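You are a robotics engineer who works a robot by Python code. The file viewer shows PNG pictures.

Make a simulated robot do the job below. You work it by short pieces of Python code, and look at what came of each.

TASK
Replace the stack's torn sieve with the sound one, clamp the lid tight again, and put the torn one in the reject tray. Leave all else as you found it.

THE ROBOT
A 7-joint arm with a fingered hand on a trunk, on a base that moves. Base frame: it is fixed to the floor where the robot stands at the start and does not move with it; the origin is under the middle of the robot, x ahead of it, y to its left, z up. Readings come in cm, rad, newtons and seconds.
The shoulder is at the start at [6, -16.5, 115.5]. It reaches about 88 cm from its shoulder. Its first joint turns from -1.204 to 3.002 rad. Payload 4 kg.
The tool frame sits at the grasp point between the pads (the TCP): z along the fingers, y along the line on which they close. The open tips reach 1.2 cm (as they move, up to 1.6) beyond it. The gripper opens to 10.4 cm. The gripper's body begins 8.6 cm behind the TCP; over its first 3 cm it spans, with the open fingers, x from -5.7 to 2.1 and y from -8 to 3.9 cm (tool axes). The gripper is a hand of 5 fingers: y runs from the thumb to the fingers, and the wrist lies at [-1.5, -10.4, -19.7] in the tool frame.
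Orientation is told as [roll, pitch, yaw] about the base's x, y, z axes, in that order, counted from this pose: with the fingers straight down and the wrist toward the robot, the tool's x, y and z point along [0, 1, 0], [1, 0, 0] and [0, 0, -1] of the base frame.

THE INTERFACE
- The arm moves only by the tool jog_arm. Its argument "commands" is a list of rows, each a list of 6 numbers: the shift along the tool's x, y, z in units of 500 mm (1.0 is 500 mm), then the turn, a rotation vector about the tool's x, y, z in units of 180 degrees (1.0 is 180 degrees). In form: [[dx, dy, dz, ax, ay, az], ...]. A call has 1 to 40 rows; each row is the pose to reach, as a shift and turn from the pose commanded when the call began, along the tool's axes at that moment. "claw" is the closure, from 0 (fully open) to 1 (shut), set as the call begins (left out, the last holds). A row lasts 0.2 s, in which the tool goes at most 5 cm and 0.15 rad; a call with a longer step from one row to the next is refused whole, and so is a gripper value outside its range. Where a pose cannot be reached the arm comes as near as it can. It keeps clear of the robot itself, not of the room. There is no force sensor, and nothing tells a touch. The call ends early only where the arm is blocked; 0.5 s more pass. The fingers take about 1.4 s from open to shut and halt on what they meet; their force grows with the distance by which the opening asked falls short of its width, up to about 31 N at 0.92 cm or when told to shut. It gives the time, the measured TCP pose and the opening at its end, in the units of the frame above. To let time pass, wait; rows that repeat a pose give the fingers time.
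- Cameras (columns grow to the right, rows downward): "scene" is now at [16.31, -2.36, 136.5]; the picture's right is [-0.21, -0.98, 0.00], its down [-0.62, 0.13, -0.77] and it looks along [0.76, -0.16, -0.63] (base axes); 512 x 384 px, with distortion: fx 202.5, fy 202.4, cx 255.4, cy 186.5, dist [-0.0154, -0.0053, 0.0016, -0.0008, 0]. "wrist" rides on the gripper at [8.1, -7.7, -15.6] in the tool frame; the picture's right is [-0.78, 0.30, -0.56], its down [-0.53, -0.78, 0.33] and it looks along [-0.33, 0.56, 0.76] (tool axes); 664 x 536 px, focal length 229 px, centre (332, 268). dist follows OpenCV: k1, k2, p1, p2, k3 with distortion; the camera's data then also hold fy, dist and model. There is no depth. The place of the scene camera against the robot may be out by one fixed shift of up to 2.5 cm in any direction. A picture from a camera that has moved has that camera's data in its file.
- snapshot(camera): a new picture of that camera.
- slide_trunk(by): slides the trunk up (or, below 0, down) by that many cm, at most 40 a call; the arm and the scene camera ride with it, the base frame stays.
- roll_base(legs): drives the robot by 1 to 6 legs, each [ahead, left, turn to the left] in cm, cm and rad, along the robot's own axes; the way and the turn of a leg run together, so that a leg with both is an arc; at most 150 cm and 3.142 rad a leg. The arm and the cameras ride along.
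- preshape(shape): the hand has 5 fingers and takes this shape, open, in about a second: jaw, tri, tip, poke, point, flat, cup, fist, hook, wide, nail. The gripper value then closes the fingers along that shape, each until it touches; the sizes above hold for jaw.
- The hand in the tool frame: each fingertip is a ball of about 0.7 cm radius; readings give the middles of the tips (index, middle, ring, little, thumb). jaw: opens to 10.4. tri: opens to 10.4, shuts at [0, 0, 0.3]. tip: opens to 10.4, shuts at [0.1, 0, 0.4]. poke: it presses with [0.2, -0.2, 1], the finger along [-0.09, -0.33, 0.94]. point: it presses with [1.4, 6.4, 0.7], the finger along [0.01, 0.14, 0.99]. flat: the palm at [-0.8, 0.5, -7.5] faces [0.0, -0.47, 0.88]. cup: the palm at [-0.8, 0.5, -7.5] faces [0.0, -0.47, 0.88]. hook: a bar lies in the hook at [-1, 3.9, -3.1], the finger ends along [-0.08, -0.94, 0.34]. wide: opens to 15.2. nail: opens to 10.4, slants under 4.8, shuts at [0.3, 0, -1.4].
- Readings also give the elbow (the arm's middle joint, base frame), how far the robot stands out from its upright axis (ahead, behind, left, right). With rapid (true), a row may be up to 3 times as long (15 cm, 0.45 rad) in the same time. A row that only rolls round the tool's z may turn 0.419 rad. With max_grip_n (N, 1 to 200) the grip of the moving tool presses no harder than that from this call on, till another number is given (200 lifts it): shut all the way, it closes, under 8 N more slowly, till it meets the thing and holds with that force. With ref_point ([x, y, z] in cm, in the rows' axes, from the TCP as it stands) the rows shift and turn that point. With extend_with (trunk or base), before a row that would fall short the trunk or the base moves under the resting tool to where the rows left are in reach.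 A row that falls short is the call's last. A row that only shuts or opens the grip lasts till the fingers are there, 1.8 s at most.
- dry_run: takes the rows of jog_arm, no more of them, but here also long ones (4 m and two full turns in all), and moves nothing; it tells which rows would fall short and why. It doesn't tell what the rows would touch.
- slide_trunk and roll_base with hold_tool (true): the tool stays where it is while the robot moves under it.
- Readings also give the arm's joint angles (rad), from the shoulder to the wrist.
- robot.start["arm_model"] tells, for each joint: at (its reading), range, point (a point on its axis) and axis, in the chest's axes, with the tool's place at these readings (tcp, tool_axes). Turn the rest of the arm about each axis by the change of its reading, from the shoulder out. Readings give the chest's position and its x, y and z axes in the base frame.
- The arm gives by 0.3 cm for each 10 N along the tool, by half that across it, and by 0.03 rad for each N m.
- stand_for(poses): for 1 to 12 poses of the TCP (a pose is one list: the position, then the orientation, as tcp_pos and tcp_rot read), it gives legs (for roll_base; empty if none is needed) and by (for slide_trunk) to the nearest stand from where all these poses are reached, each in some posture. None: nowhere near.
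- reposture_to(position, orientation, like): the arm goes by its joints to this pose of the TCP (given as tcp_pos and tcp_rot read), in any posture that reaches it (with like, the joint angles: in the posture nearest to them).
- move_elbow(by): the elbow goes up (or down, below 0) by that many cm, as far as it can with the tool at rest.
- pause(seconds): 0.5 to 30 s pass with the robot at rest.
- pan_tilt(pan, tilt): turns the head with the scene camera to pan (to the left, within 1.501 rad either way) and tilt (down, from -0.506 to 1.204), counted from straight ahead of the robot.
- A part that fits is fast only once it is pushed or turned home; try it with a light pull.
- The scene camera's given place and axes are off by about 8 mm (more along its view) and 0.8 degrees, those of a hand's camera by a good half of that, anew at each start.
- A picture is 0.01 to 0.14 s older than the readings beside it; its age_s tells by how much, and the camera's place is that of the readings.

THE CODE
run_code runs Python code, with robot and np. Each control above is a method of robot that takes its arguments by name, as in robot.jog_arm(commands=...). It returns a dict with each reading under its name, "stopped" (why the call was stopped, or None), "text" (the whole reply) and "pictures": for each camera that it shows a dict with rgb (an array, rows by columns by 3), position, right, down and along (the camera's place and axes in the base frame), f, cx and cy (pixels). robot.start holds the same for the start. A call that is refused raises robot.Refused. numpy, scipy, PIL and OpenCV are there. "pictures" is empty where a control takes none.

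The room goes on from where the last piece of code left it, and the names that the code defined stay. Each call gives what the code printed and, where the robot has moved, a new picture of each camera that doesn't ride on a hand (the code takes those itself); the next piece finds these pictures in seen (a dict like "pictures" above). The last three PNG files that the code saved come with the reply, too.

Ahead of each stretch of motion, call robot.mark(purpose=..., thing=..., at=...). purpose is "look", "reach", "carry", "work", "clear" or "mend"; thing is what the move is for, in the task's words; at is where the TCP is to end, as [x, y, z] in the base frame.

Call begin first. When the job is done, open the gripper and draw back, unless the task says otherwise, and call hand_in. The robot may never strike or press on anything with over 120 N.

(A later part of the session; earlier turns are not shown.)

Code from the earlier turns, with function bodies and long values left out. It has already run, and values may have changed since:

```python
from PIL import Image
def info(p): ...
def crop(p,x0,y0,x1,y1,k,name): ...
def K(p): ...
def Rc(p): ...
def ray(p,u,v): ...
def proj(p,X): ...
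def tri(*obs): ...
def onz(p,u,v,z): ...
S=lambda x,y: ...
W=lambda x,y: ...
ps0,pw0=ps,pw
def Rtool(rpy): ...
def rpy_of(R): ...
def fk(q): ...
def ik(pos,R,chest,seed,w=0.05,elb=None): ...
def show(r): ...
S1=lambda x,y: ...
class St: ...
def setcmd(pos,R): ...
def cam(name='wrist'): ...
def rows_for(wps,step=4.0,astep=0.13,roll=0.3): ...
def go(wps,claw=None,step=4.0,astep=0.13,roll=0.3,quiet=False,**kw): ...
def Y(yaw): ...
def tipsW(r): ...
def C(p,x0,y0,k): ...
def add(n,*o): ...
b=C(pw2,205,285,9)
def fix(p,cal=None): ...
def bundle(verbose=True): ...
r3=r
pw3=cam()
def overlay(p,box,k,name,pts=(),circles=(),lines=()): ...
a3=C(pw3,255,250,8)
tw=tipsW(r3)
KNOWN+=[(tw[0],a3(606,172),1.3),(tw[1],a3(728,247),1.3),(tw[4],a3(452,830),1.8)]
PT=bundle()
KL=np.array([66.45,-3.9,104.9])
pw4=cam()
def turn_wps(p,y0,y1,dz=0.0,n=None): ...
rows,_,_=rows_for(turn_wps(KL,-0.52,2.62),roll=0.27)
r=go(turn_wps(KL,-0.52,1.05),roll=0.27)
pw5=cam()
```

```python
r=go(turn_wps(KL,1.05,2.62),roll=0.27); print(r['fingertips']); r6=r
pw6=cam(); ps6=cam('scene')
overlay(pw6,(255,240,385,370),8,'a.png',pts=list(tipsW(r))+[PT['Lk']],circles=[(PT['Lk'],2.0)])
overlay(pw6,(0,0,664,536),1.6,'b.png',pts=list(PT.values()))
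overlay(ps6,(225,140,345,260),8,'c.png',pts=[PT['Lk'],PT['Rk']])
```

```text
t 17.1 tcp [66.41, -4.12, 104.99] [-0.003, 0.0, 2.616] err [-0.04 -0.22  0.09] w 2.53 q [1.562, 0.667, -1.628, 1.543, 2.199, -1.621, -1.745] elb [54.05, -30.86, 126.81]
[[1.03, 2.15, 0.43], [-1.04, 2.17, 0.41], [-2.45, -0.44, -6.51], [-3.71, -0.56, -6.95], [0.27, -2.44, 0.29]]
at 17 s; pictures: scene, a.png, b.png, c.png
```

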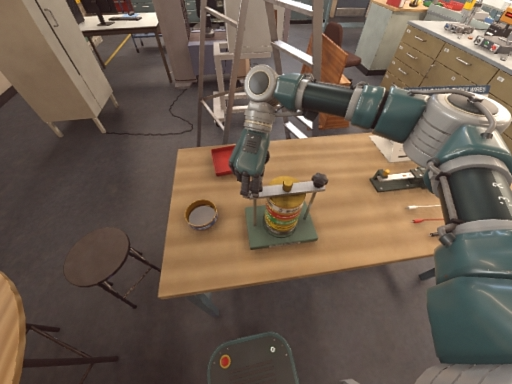

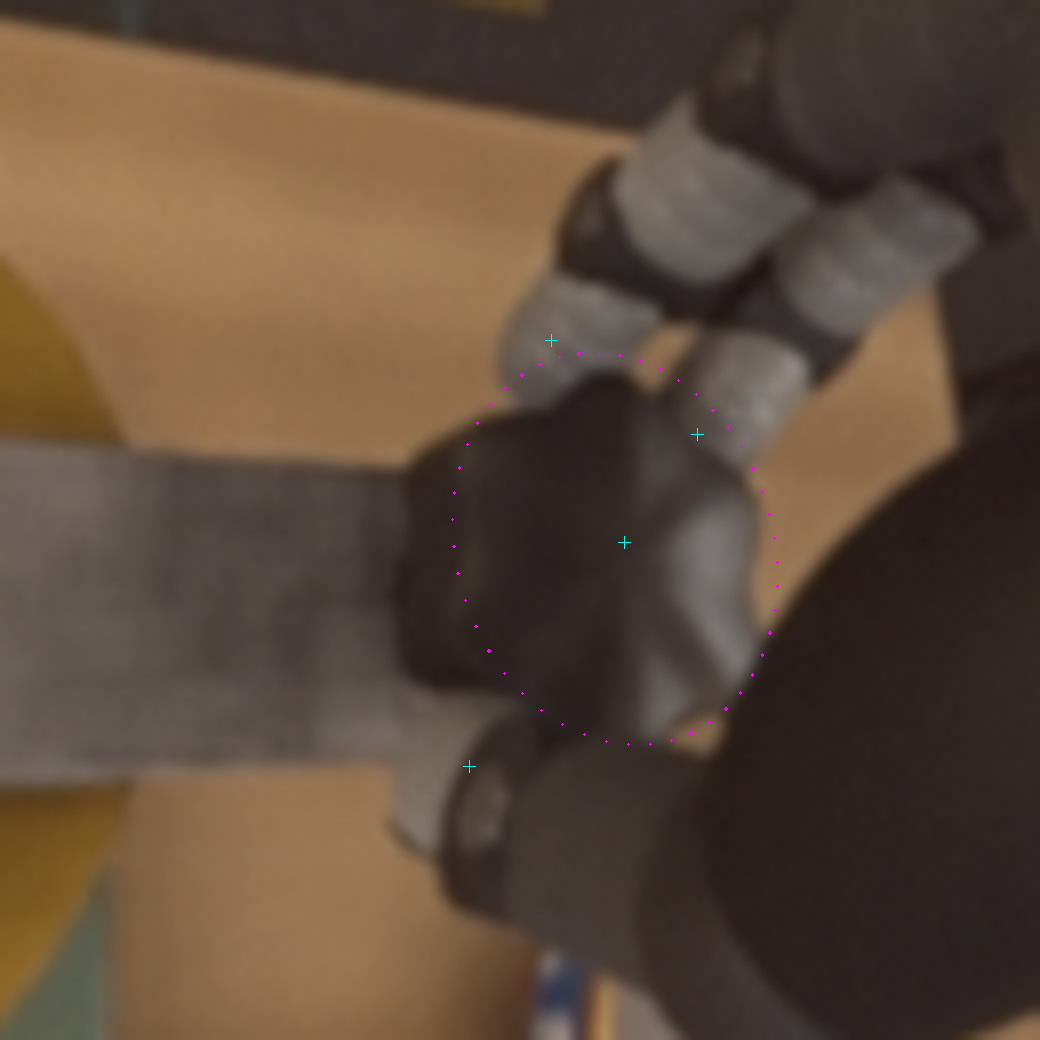

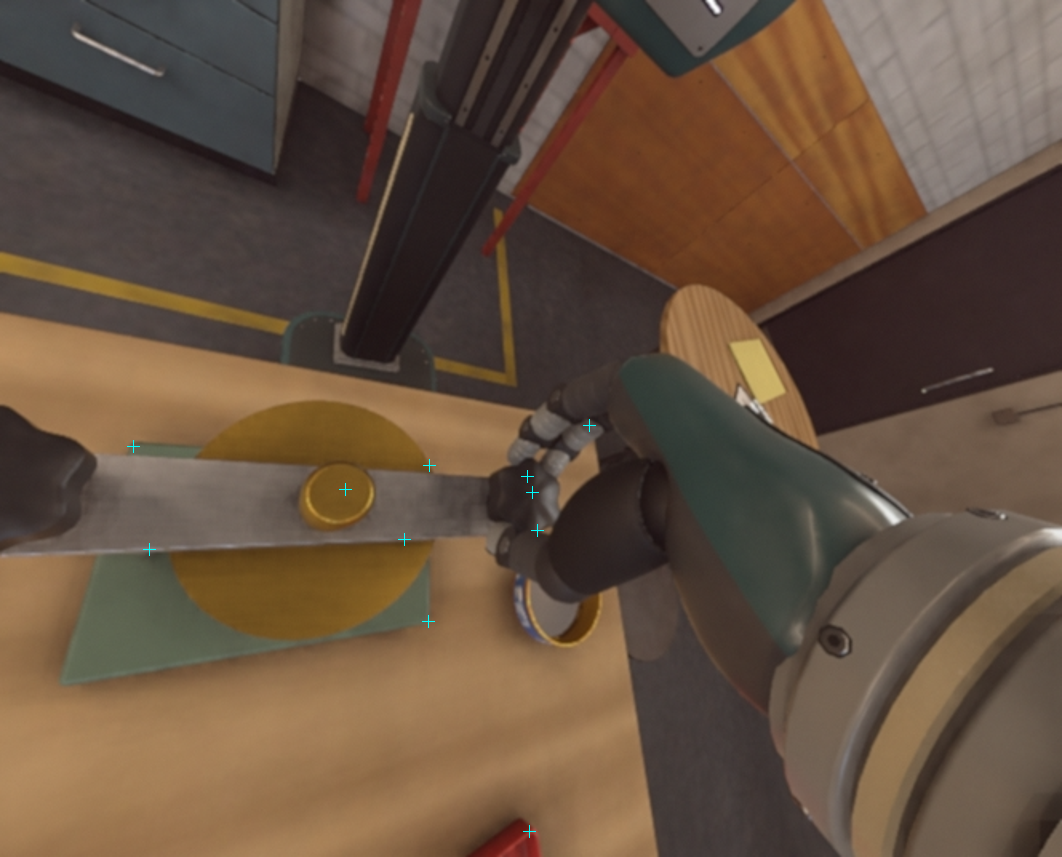

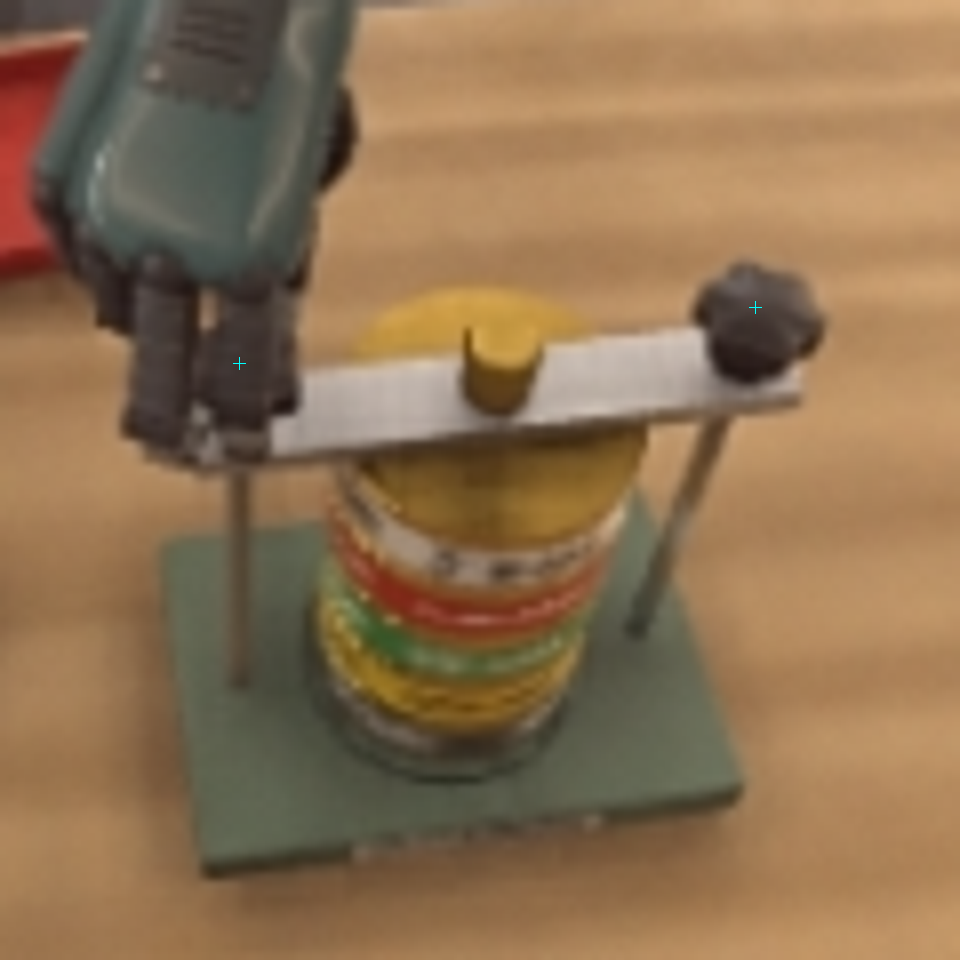

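```python
r=go([(KL+[-0.05,-0.12,0.5],None,0.3)]); print(r['fingertips']); r7=r
pw7=cam()
overlay(pw7,(255,240,385,370),8,'a.png',pts=list(tipsW(r))+[PT['Lk']],circles=[(PT['Lk'],2.0)])
crop(pw6,0,230,290,440,4,'b.png')
crop(pw5,160,290,390,536,4.5,'c.png')
```

```text
t 17.9 tcp [66.4, -4.22, 105.03] [-0.002, -0.002, 2.618] err [ 0.   -0.2  -0.37] w 2.52 q [1.562, 0.672, -1.625, 1.55, 2.199, -1.623, -1.742] elb [54.0, -31.11, 127.13]
[[0.9, 2.1, 0.42], [-1.04, 2.17, 0.41], [-2.45, -0.44, -6.51], [-3.71, -0.56, -6.95], [0.09, -2.41, 0.28]]
at 18 s; pictures: scene, a.png, b.png, c.png
```

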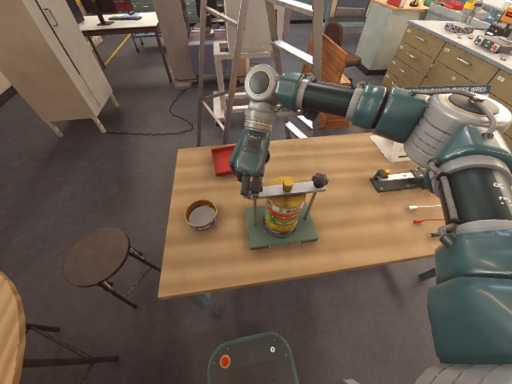

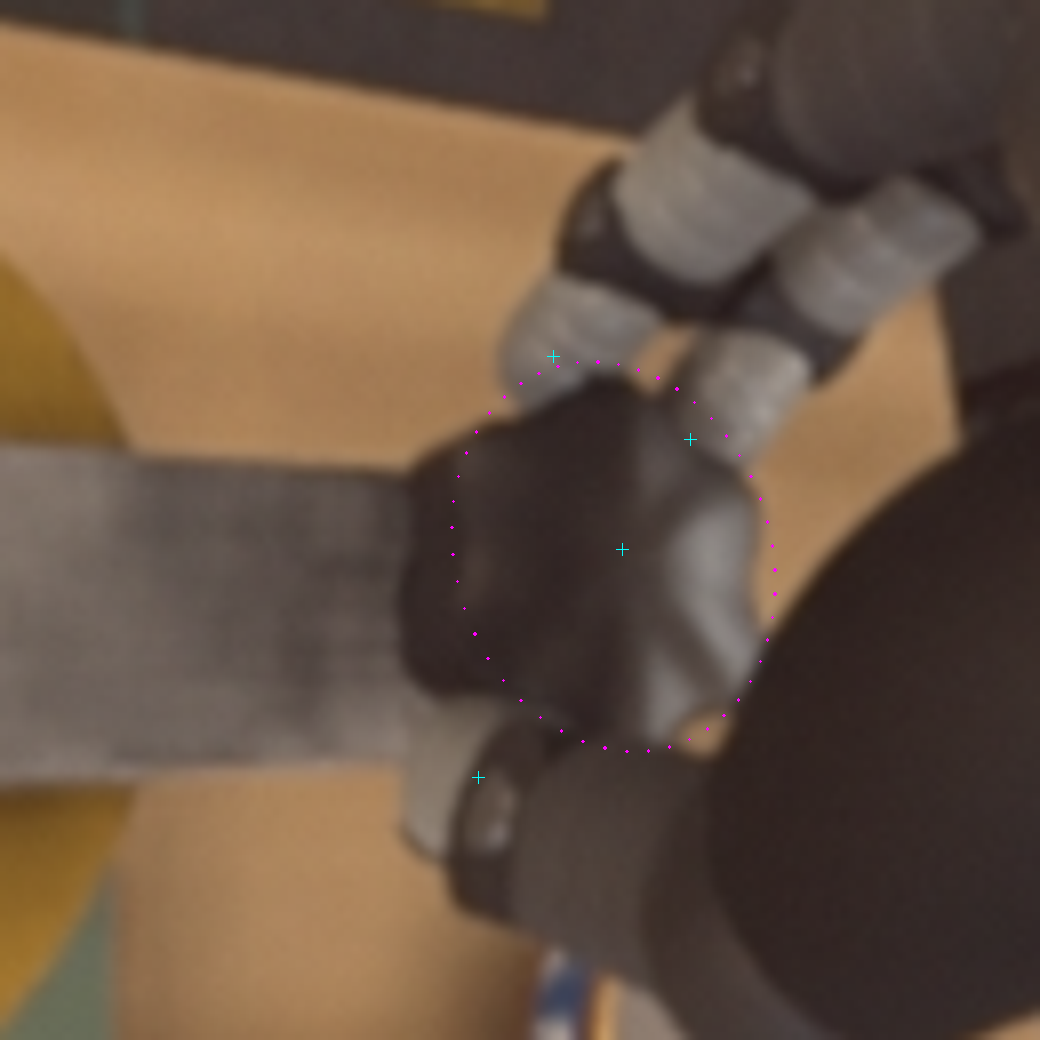

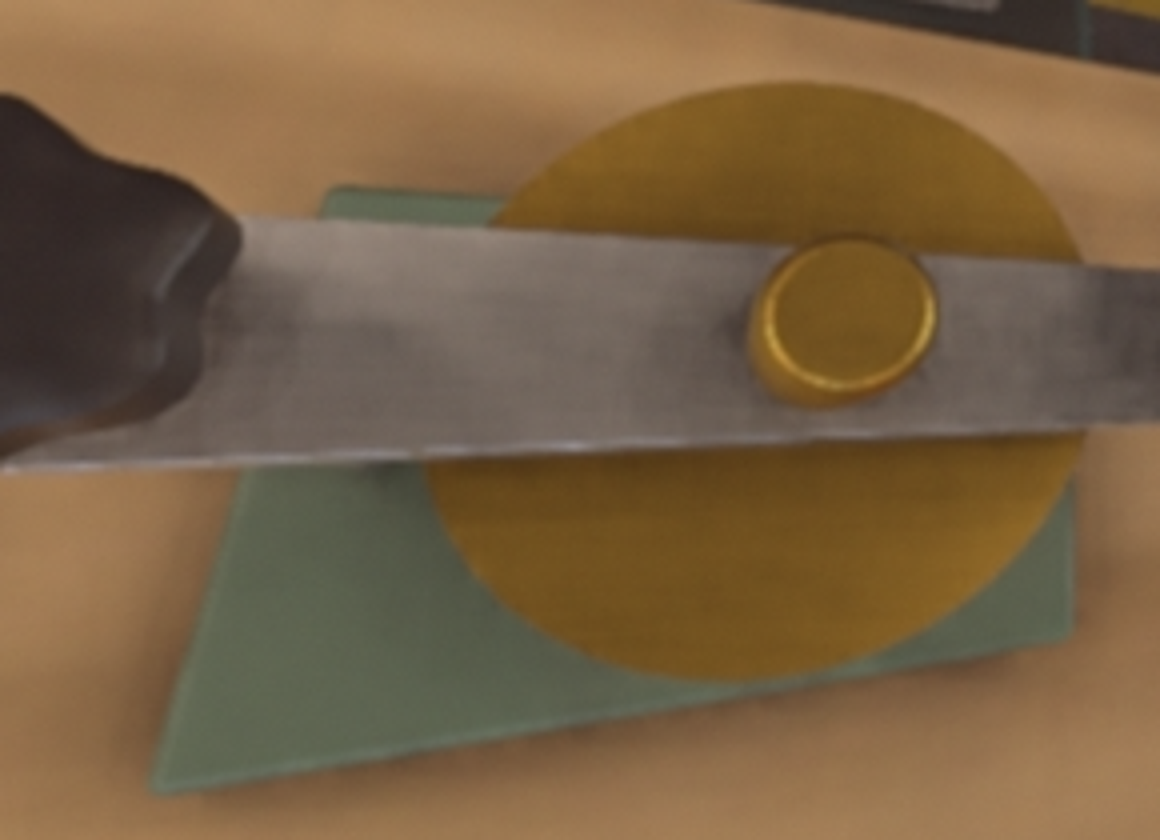

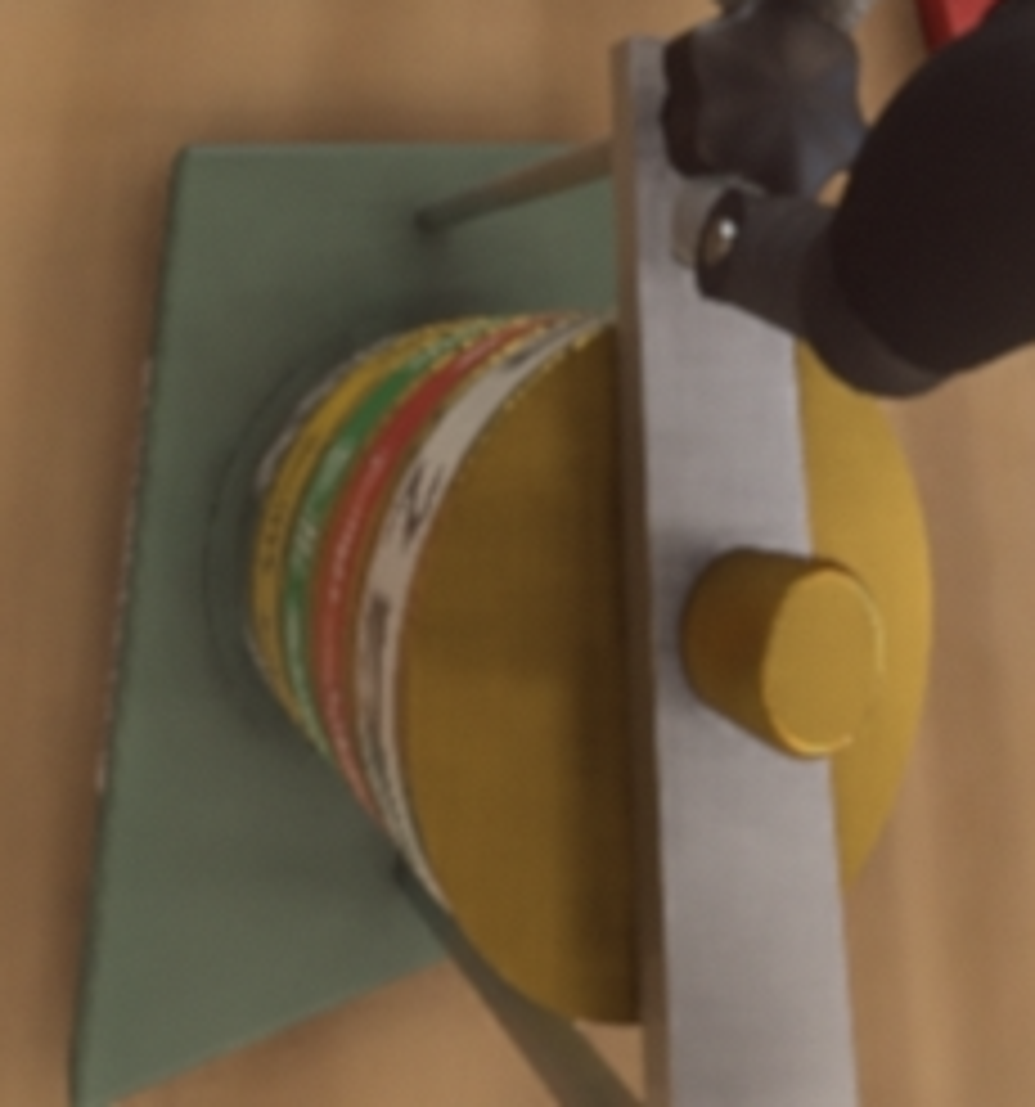

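```python
b6=C(pw6,0,230,4); c5=C(pw5,160,290,4.5)
add('brass',b6(851,313),c5(821,661)); add('bFR',b6(328,188)); add('bBL',b6(1073,640)); add('bFL',c5(184,146)); add('pL',c5(428,219)); add('barFL',c5(628,38))
add('tabFL',C(pw5,0,0,1.6)(240,249)); add('Lk',C(pw4,255,240,8)(617,545))
PT=bundle()
KL=np.array([66.38,-4.08,105.0])
go([(KL,None)],claw=0.42,quiet=True)
go([(KL,None),(KL,None)]+turn_wps(KL,2.62,-0.52),roll=0.4)
r=go([(KL,None)],claw=1.0); print(r['fingertips'])
pw8=cam(); overlay(pw8,(255,240,385,370),8,'a.png',pts=list(tipsW(r))+[PT['Lk']],circles=[(PT['Lk'],2.0)])
```

```text
w [0.19 0.07 0.23] [-0.13  0.18 -0.12] sd [0.08 0.08 0.13] s [0.   0.   0.19] [ 0.16  0.42 -0.51] [ 0.27 -0.06 -1.02]
Lk [ 66.43  -3.9  105.26] [0.06 0.08 0.16] [[0.5, 0.1], [-0.1, -0.2], [-0.5, 0.2], [0.3, 0.3], [-0.5, -0.0], [0.0, -0.1]]
Rk [ 65.79 -20.92 104.96] [0.28 0.26 0.23] [[-0.9, 0.1], [1.0, 0.2], [0.2, -0.2]]
brass [ 66.09 -12.55 105.  ] [0.07 0.07 0.14] [[0.3, 0.2], [-0.1, 0.0], [-0.1, 0.2], [0.1, -0.0], [0.1, 0.0]]
bBL [74.1  -1.96 84.06] [0.1  0.09 0.24] [[0.2, 0.1], [-0.1, -0.2], [-0.1, -0.1], [-0.5, -0.3], [0.1, -0.6], [-0.3, -0.3]]
bFL [59.39 -1.15 83.8 ] [0.1  0.09 0.3 ] [[-0.3, -0.4], [0.1, -0.0], [-0.1, -0.5], [-0.4, 0.2]]
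bFR [ 58.07 -23.08  83.86] [0.13 0.15 0.31] [[0.1, 0.2], [0.5, -0.3], [0.1, 0.1]]
pL [66.62 -4.06 84.45] [0.12 0.09 0.33] [[-0.7, 0.5], [0.0, -0.4], [0.2, -0.2], [0.3, 0.4]]
pR [ 65.61 -21.15  84.2 ] [0.59 0.37 0.85] [[0.2, -0.1], [-0.2, 0.1]]
tBL [107.29   7.77  84.01] [0.48 0.17 0.41] [[-0.0, 0.2], [0.2, 0.1], [-0.3, -0.2], [0.3, -0.2]]
tBR [108.03  -7.76  84.48] [0.56 0.24 0.45] [[0.2, -0.0], [-0.1, -0.1], [-0.0, 0.2], [-0.5, 0.1]]
tFL [93.24  6.91 83.03] [0.33 0.14 0.38] [[0.3, 0.2], [-0.1, 0.2], [0.3, 0.5], [-0.1, -1.2]]
tFR [93.85 -8.91 83.85] [0.39 0.23 0.43] [[-0.4, -0.1], [-0.2, -0.5], [0.3, 0.7]]
barFL [ 65.02  -2.24 102.48] [0.06 0.06 0.16] [[0.6, -0.3], [-0.0, 0.2], [-0.1, -0.0], [-0.3, -0.3]]
tabBL [113.1   23.02  81.7 ] [0.49 0.2  0.39] [[-0.2, -0.2], [-0.0, 0.3], [0.5, -0.1], [0.1, 0.1]]
tabFL [51.23 26.32 81.82] [0.13 0.12 0.21] [[-0.3, 0.0], [-0.3, -0.4], [0.1, 0.2], [0.3, 0.8], [0.3, 0.0]]
barBL [ 68.12  -2.14 103.09] [0.23 0.41 0.99] [[0.0, -0.2], [-0.0, 0.2]]
[[-0.5, -1.5], [-0.2, 0.1], [-1.2, 1.1], [-0.1, -0.4], [0.5, 1.3], [1.4, 1.0]]
t 22.1 tcp [66.43, -4.13, 105.11] [0.005, -0.001, -0.523] err [ 0.05 -0.05  0.11] w 6.02 q [1.658, 0.695, -1.738, 2.244, 0.979, -1.754, 2.053] elb [53.35, -31.72, 129.15]
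t 24.0 tcp [66.37, -4.11, 104.99] [0.001, 0.0, -0.522] err [-0.01 -0.03 -0.01] w 2.84 q [1.656, 0.689, -1.738, 2.241, 0.981, -1.756, 2.053] elb [53.71, -31.46, 129.24]
[[1.1, 2.28, 0.39], [-1.07, 2.25, 0.34], [-2.49, -0.73, -6.16], [-3.62, -0.63, -6.72], [0.08, -2.33, 0.32]]
at 24 s; pictures: scene, a.png
```

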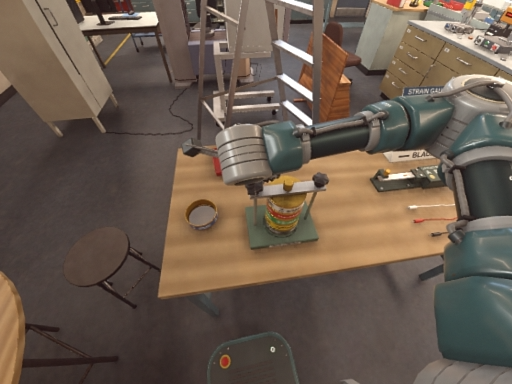

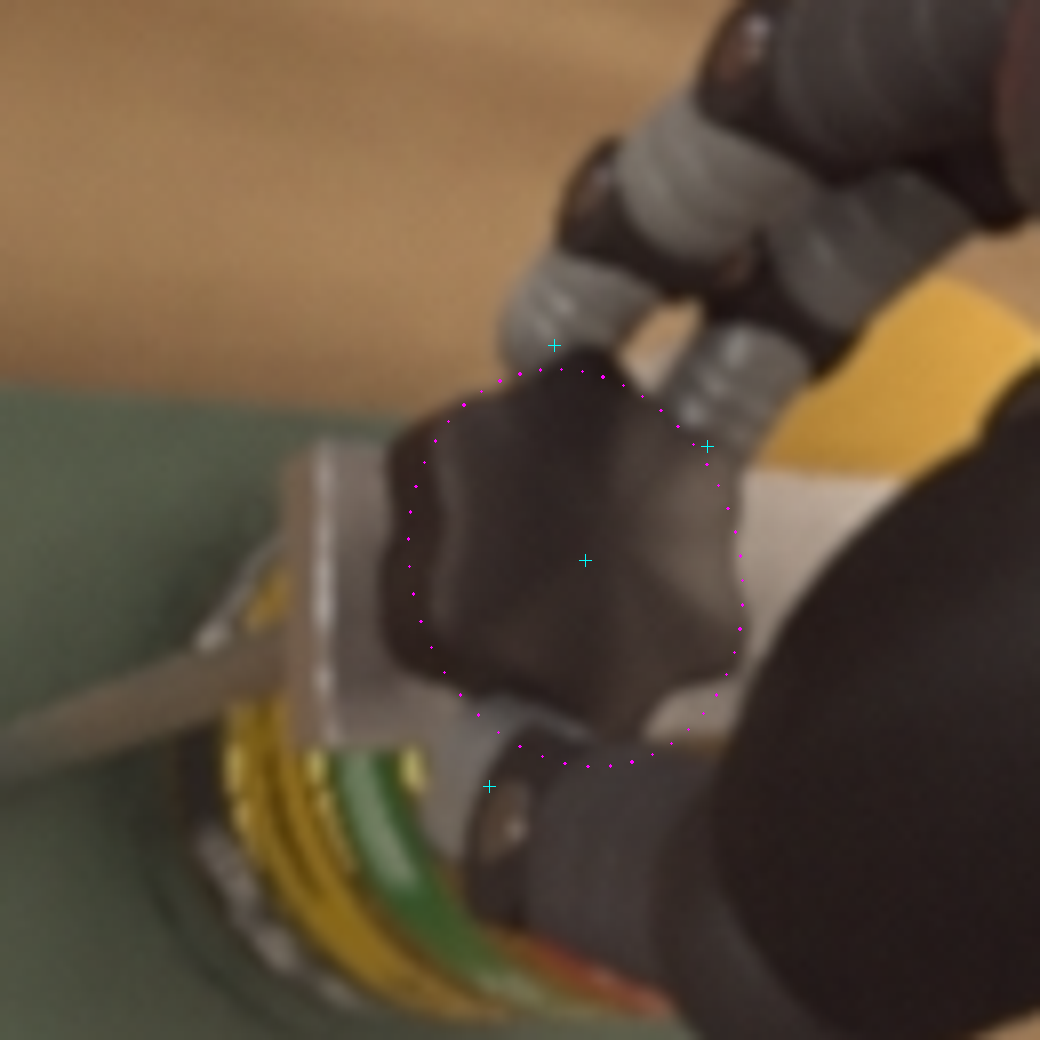

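```python
KL=np.array([66.42,-3.98,105.0])
r=go([(KL+[0,0,0.2],None)]+turn_wps(KL+[0,0,0.2],-0.52,2.62)+[(KL+[0,0,0.65],None)],roll=0.27); print(r['fingertips'])
pw9=cam(); overlay(pw9,(255,240,385,370),8,'a.png',pts=list(tipsW(r))+[PT['Lk']],circles=[(PT['Lk'],2.0)])
```

```text
t 27.2 tcp [66.63, -3.97, 105.28] [-0.006, -0.008, 2.62] err [ 0.21  0.01 -0.37] w 2.54 q [1.571, 0.672, -1.635, 1.55, 2.21, -1.614, -1.749] elb [53.68, -31.3, 127.47]
[[0.8, 2.33, 0.38], [-1.07, 2.09, 0.38], [-2.54, -0.58, -6.47], [-3.76, -0.59, -6.99], [0.1, -2.41, 0.37]]
at 27 s; pictures: scene, a.png
```

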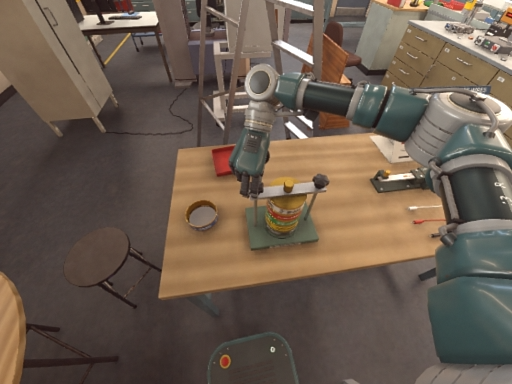

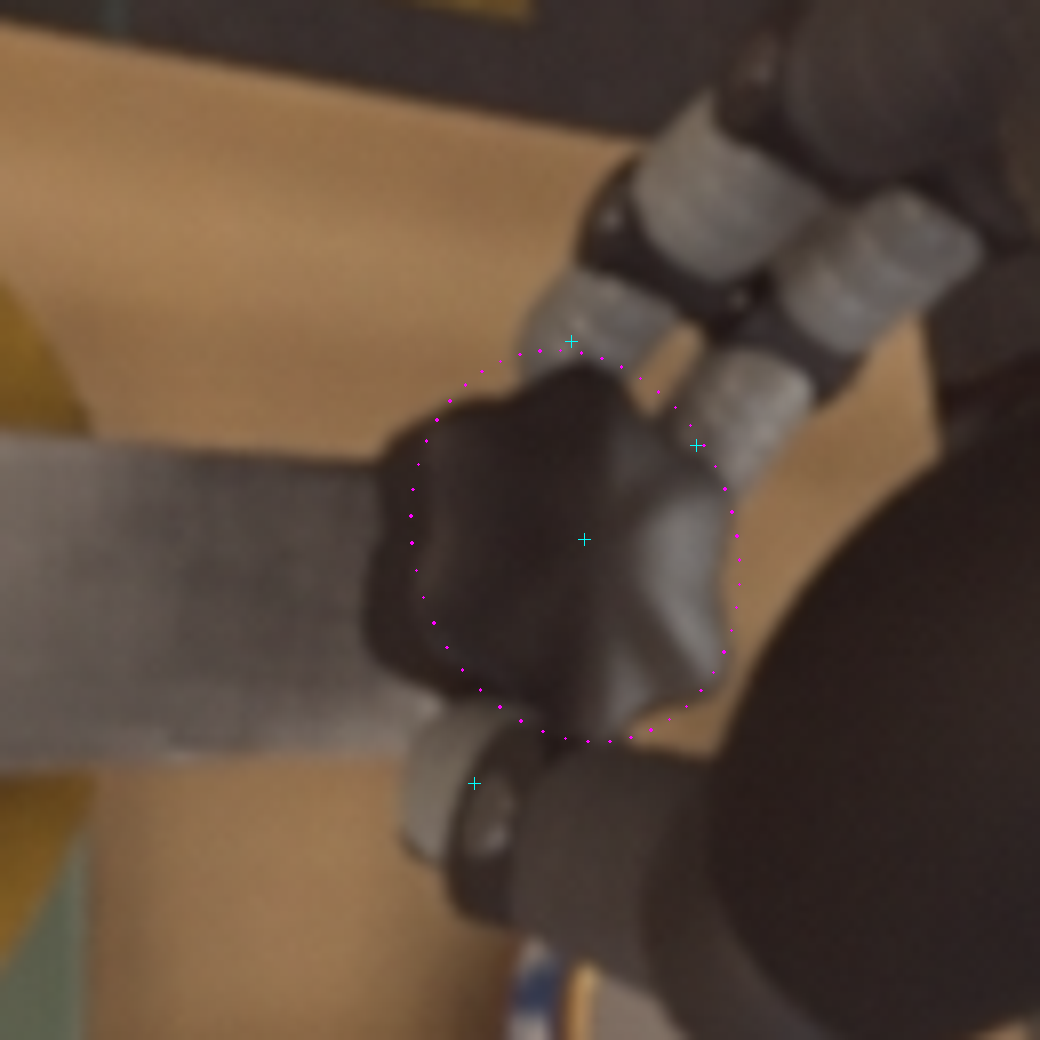

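```python
def stroke_off(P,y0,y1,ycur):
    go([(P,None)],claw=0.42,quiet=True)
    go([(P,None),(P,None)]+turn_wps(P,ycur,y0),roll=0.4,quiet=True)
    r=go([(P,None)],claw=1.0); print(r['fingertips']); pa=cam()
    r=go([(P+[0,0,0.15],None)]+turn_wps(P+[0,0,0.15],y0,y1)+[(P+[0,0,0.6],None)],roll=0.27); print(r['fingertips'])
    return r,pa,cam()
KL=np.array([66.45,-3.98,105.1])
r,pa,pb=stroke_off(KL,-0.52,2.62,2.62)
overlay(pa,(255,240,385,370),8,'a.png',pts=[PT['Lk']],circles=[(PT['Lk'],2.0)])
overlay(pb,(255,240,385,370),8,'b.png',pts=[PT['Lk']],circles=[(PT['Lk'],2.0)])
```

```text
t 33.5 tcp [66.61, -3.93, 105.11] [0.0, 0.001, -0.522] err [0.16 0.05 0.01] w 3.14 q [1.7, 0.681, -1.785, 2.238, 1.0, -1.724, 2.07] elb [53.27, -31.2, 130.21]
[[0.93, 2.26, 0.35], [-0.88, 2.24, 0.49], [-2.54, -0.76, -6.05], [-3.54, -0.84, -6.69], [0.03, -2.34, 0.3]]
t 36.7 tcp [66.53, -4.09, 105.29] [-0.004, -0.005, 2.619] err [ 0.08 -0.11 -0.41] w 2.83 q [1.564, 0.67, -1.627, 1.548, 2.203, -1.621, -1.745] elb [53.79, -30.9, 127.3]
[[0.81, 2.22, 0.36], [-1.01, 2.23, 0.48], [-2.53, -0.36, -6.56], [-3.69, -0.52, -7.16], [0.06, -2.35, 0.28]]
at 37 s; pictures: scene, a.png, b.png
```

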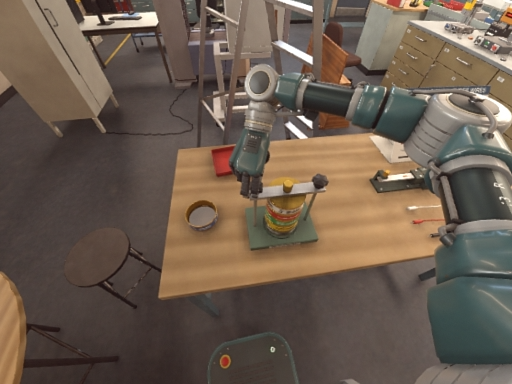

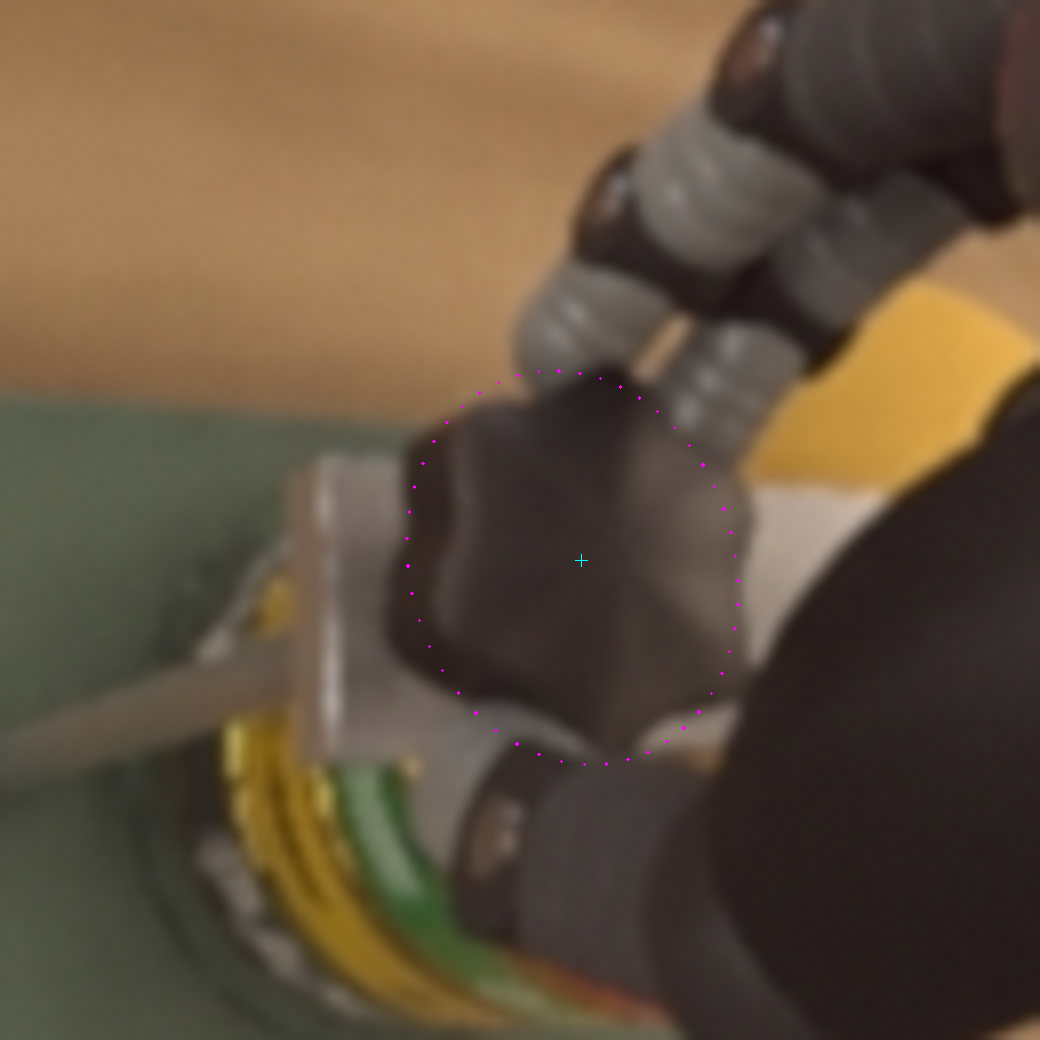

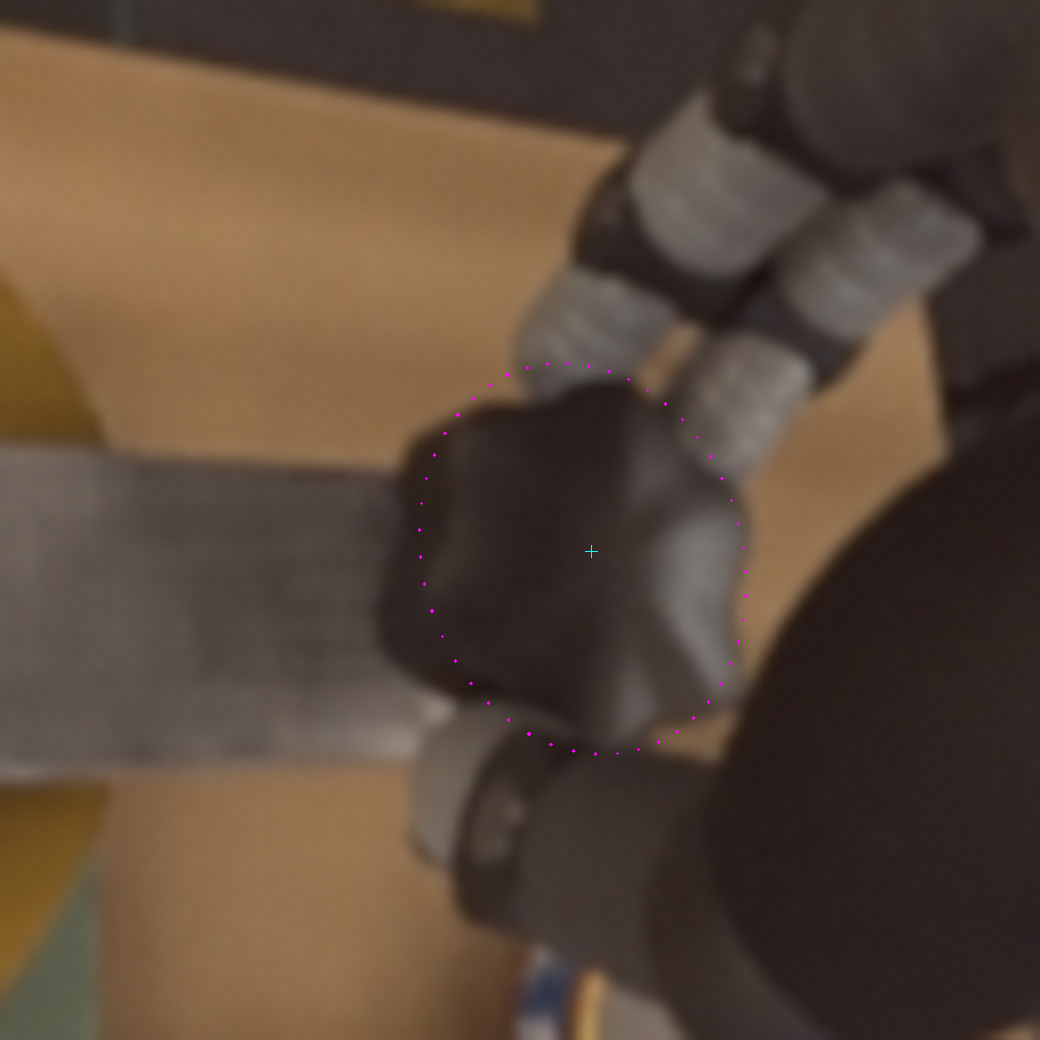

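```python
r=go([(KL+[0,0,0.2],None)],claw=0.42)
r=robot.pause(seconds=0.5) if r['grip_width']<5.5 else r
pw10=cam(); ps10=cam('scene')
def enh(p,box,k,name,g=0.6):
    im=p['rgb'][box[1]:box[3],box[0]:box[2]].astype(float)/255
    im=(im/np.percentile(im,99.5)).clip(0,1)**g
    Image.fromarray((im*255).astype('uint8')).resize((int((box[2]-box[0])*k),int((box[3]-box[1])*k)),Image.BICUBIC).save(name)
def avg(name,n=8):
    ps_=[cam(name) for i in range(n)]; p=dict(ps_[0]); p['rgb']=np.mean([x['rgb'] for x in ps_],0).round().astype('uint8'); return p
pw10=avg('wrist'); ps10=avg('scene')
enh(pw10,(270,260,380,370),9,'a.png')
enh(ps10,(295,165,340,210),22,'b.png',1)
enh(pw0,(435,170,525,265),11,'c.png',0.8)
print(onz(fix(pb),255+435/8,240+710/8,102.5))
```

```text
t 38.2 tcp [66.33, -4.15, 105.37] [-0.001, 0.0, 2.619] err [-0.12 -0.17  0.07] w 5.98 q [1.56, 0.672, -1.623, 1.552, 2.197, -1.623, -1.744] elb [54.11, -31.06, 126.95]
[ 67.67  -4.28 102.5 ]
at 38 s; pictures: scene, a.png, b.png, c.png
```

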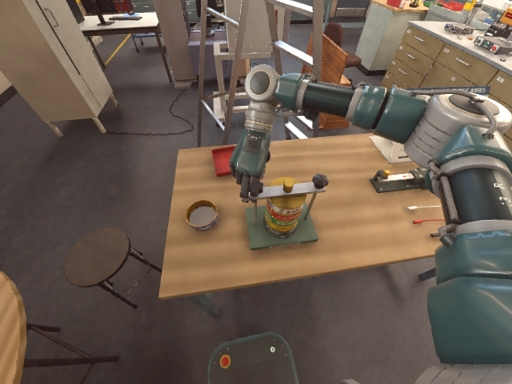

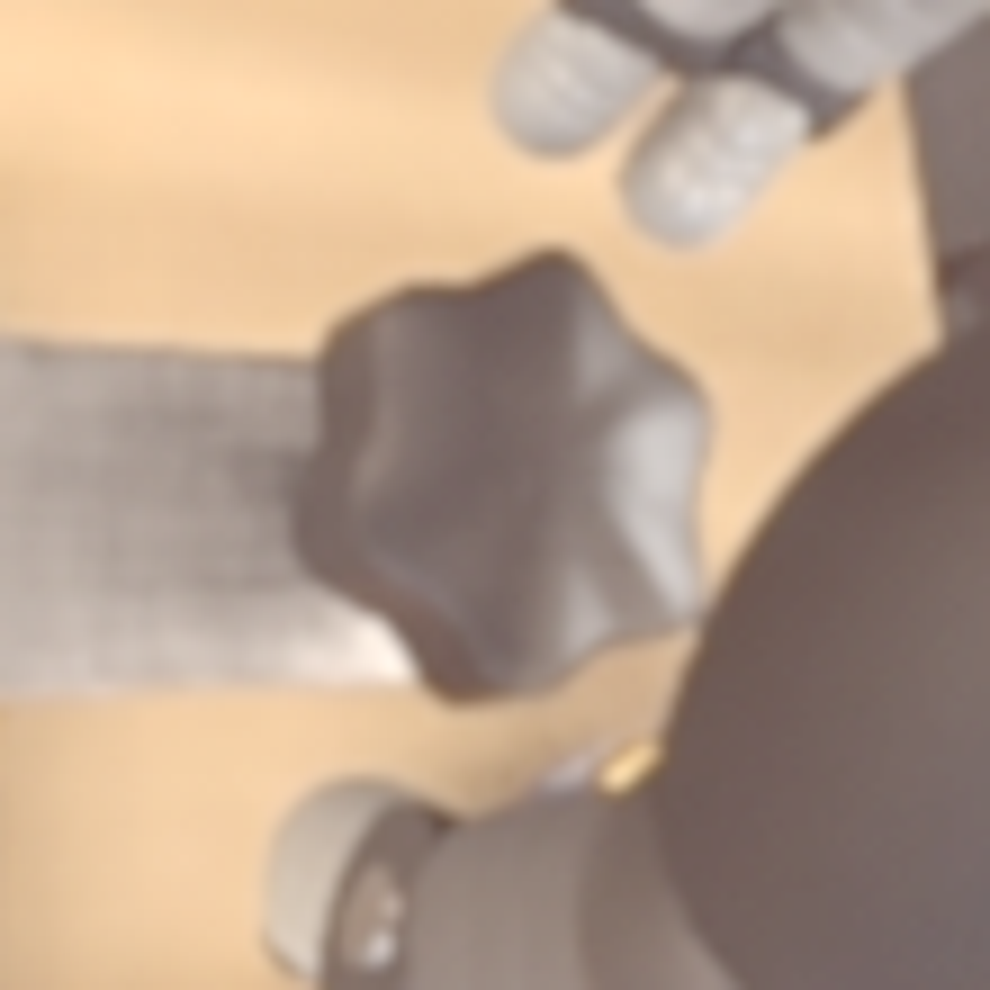

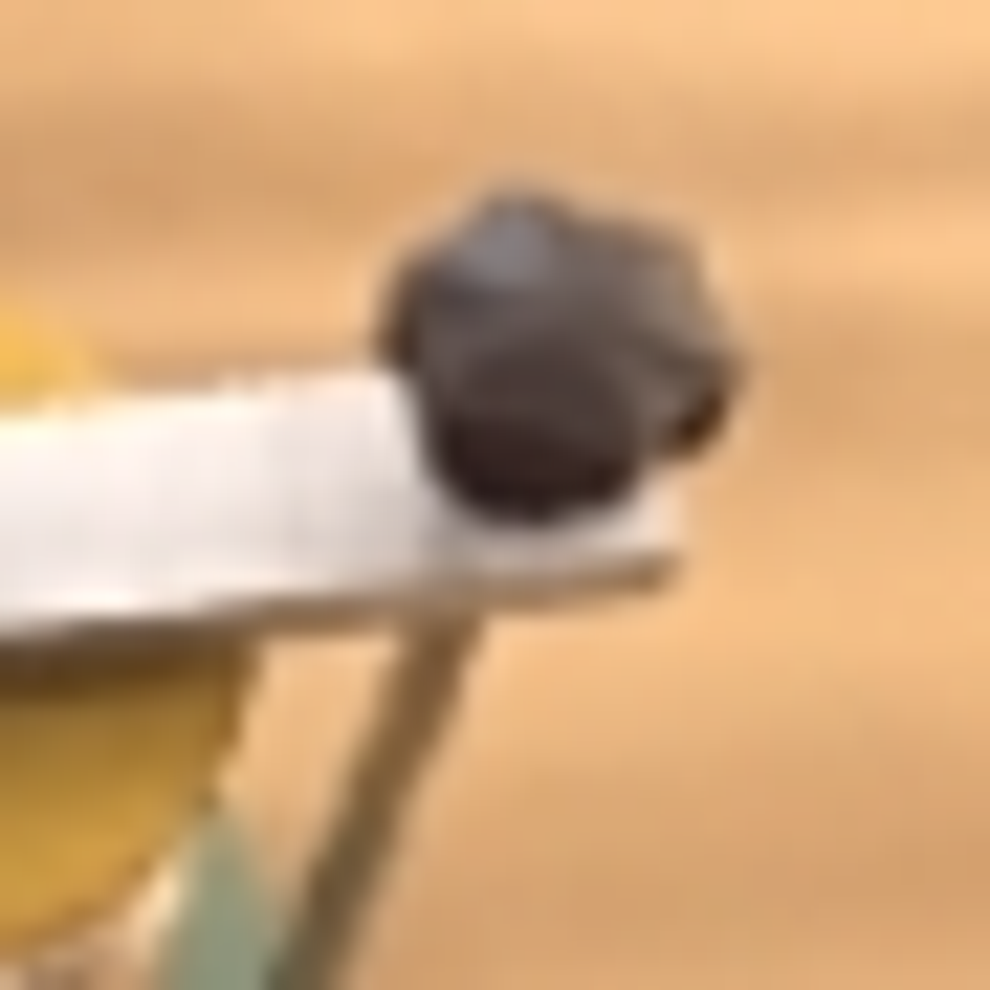

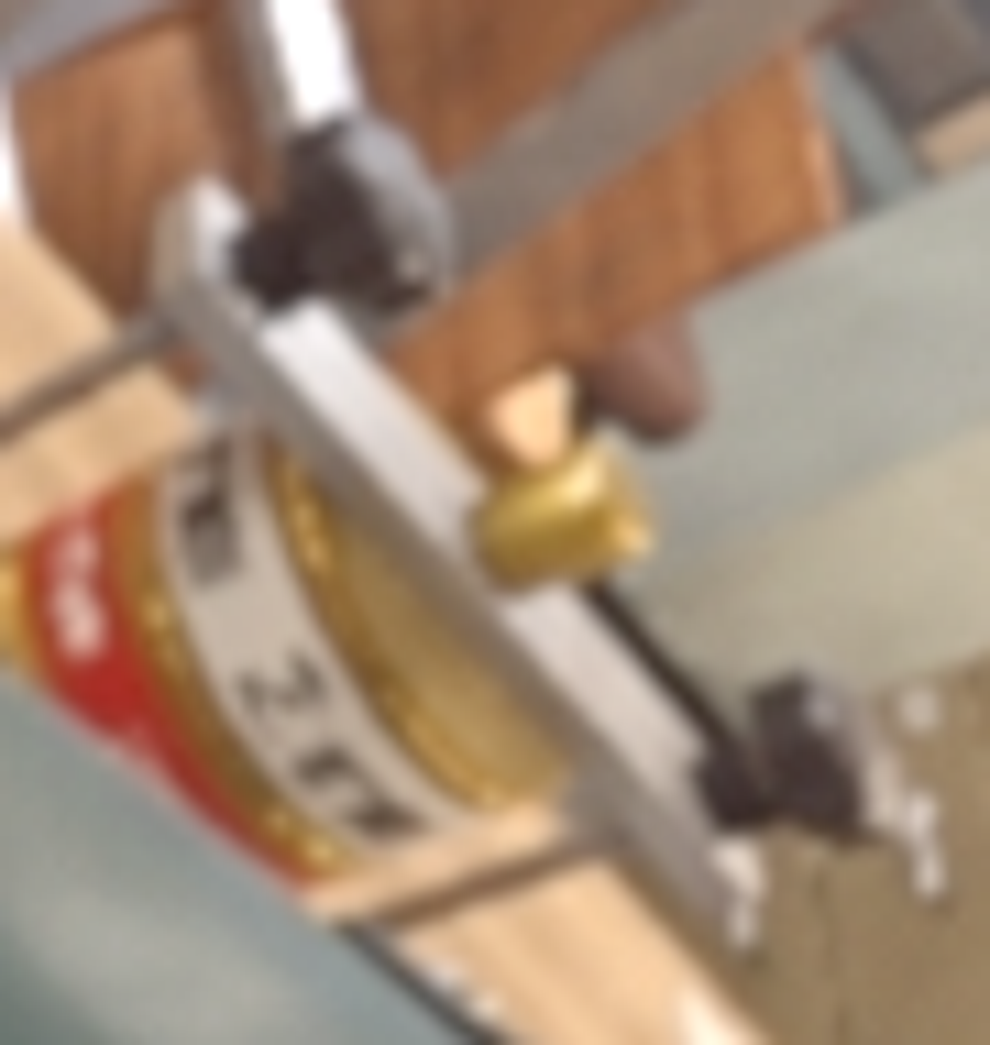

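```python
print(onz(fix(pw10),270+415/9,260+688/9,102.5))
def stroke2(P,y0,y1,ycur,opened=False):
    if not opened: go([(P,None)],claw=0.42,quiet=True)
    go(([] if opened else [(P,None)])+[(P,None)]+turn_wps(P,ycur,y0),roll=0.4,quiet=True)
    r=go([(P,None)],claw=1.0); pa=cam()
    r=go([(P+[0,0,0.15],None)]+turn_wps(P+[0,0,0.15],y0,y1)+[(P+[0,0,0.6],None)],roll=0.27)
    return r,pa,cam()
KL=np.array([66.48,-3.98,105.1])
r,pa4,pb4=stroke2(KL,-0.56,2.62,2.62,True)
overlay(pa4,(255,240,385,370),8,'a.png',pts=[PT['Lk']],circles=[(PT['Lk'],2.0)])
overlay(pb4,(255,240,385,370),8,'b.png',pts=[PT['Lk']],circles=[(PT['Lk'],2.0)])
```

```text
[ 68.33  -3.86 102.5 ]
t 43.6 tcp [66.48, -3.93, 104.95] [-0.003, 0.002, -0.559] err [ 0.    0.05 -0.15] w 3.29 q [1.707, 0.658, -1.812, 2.218, 1.011, -1.726, 2.117] elb [54.29, -30.64, 130.98]
t 46.7 tcp [66.49, -4.09, 105.27] [-0.002, -0.007, 2.62] err [ 0.01 -0.11 -0.43] w 2.55 q [1.59, 0.663, -1.679, 1.538, 2.227, -1.599, -1.77] elb [53.74, -30.77, 128.03]
at 47 s; pictures: scene, a.png, b.png
```

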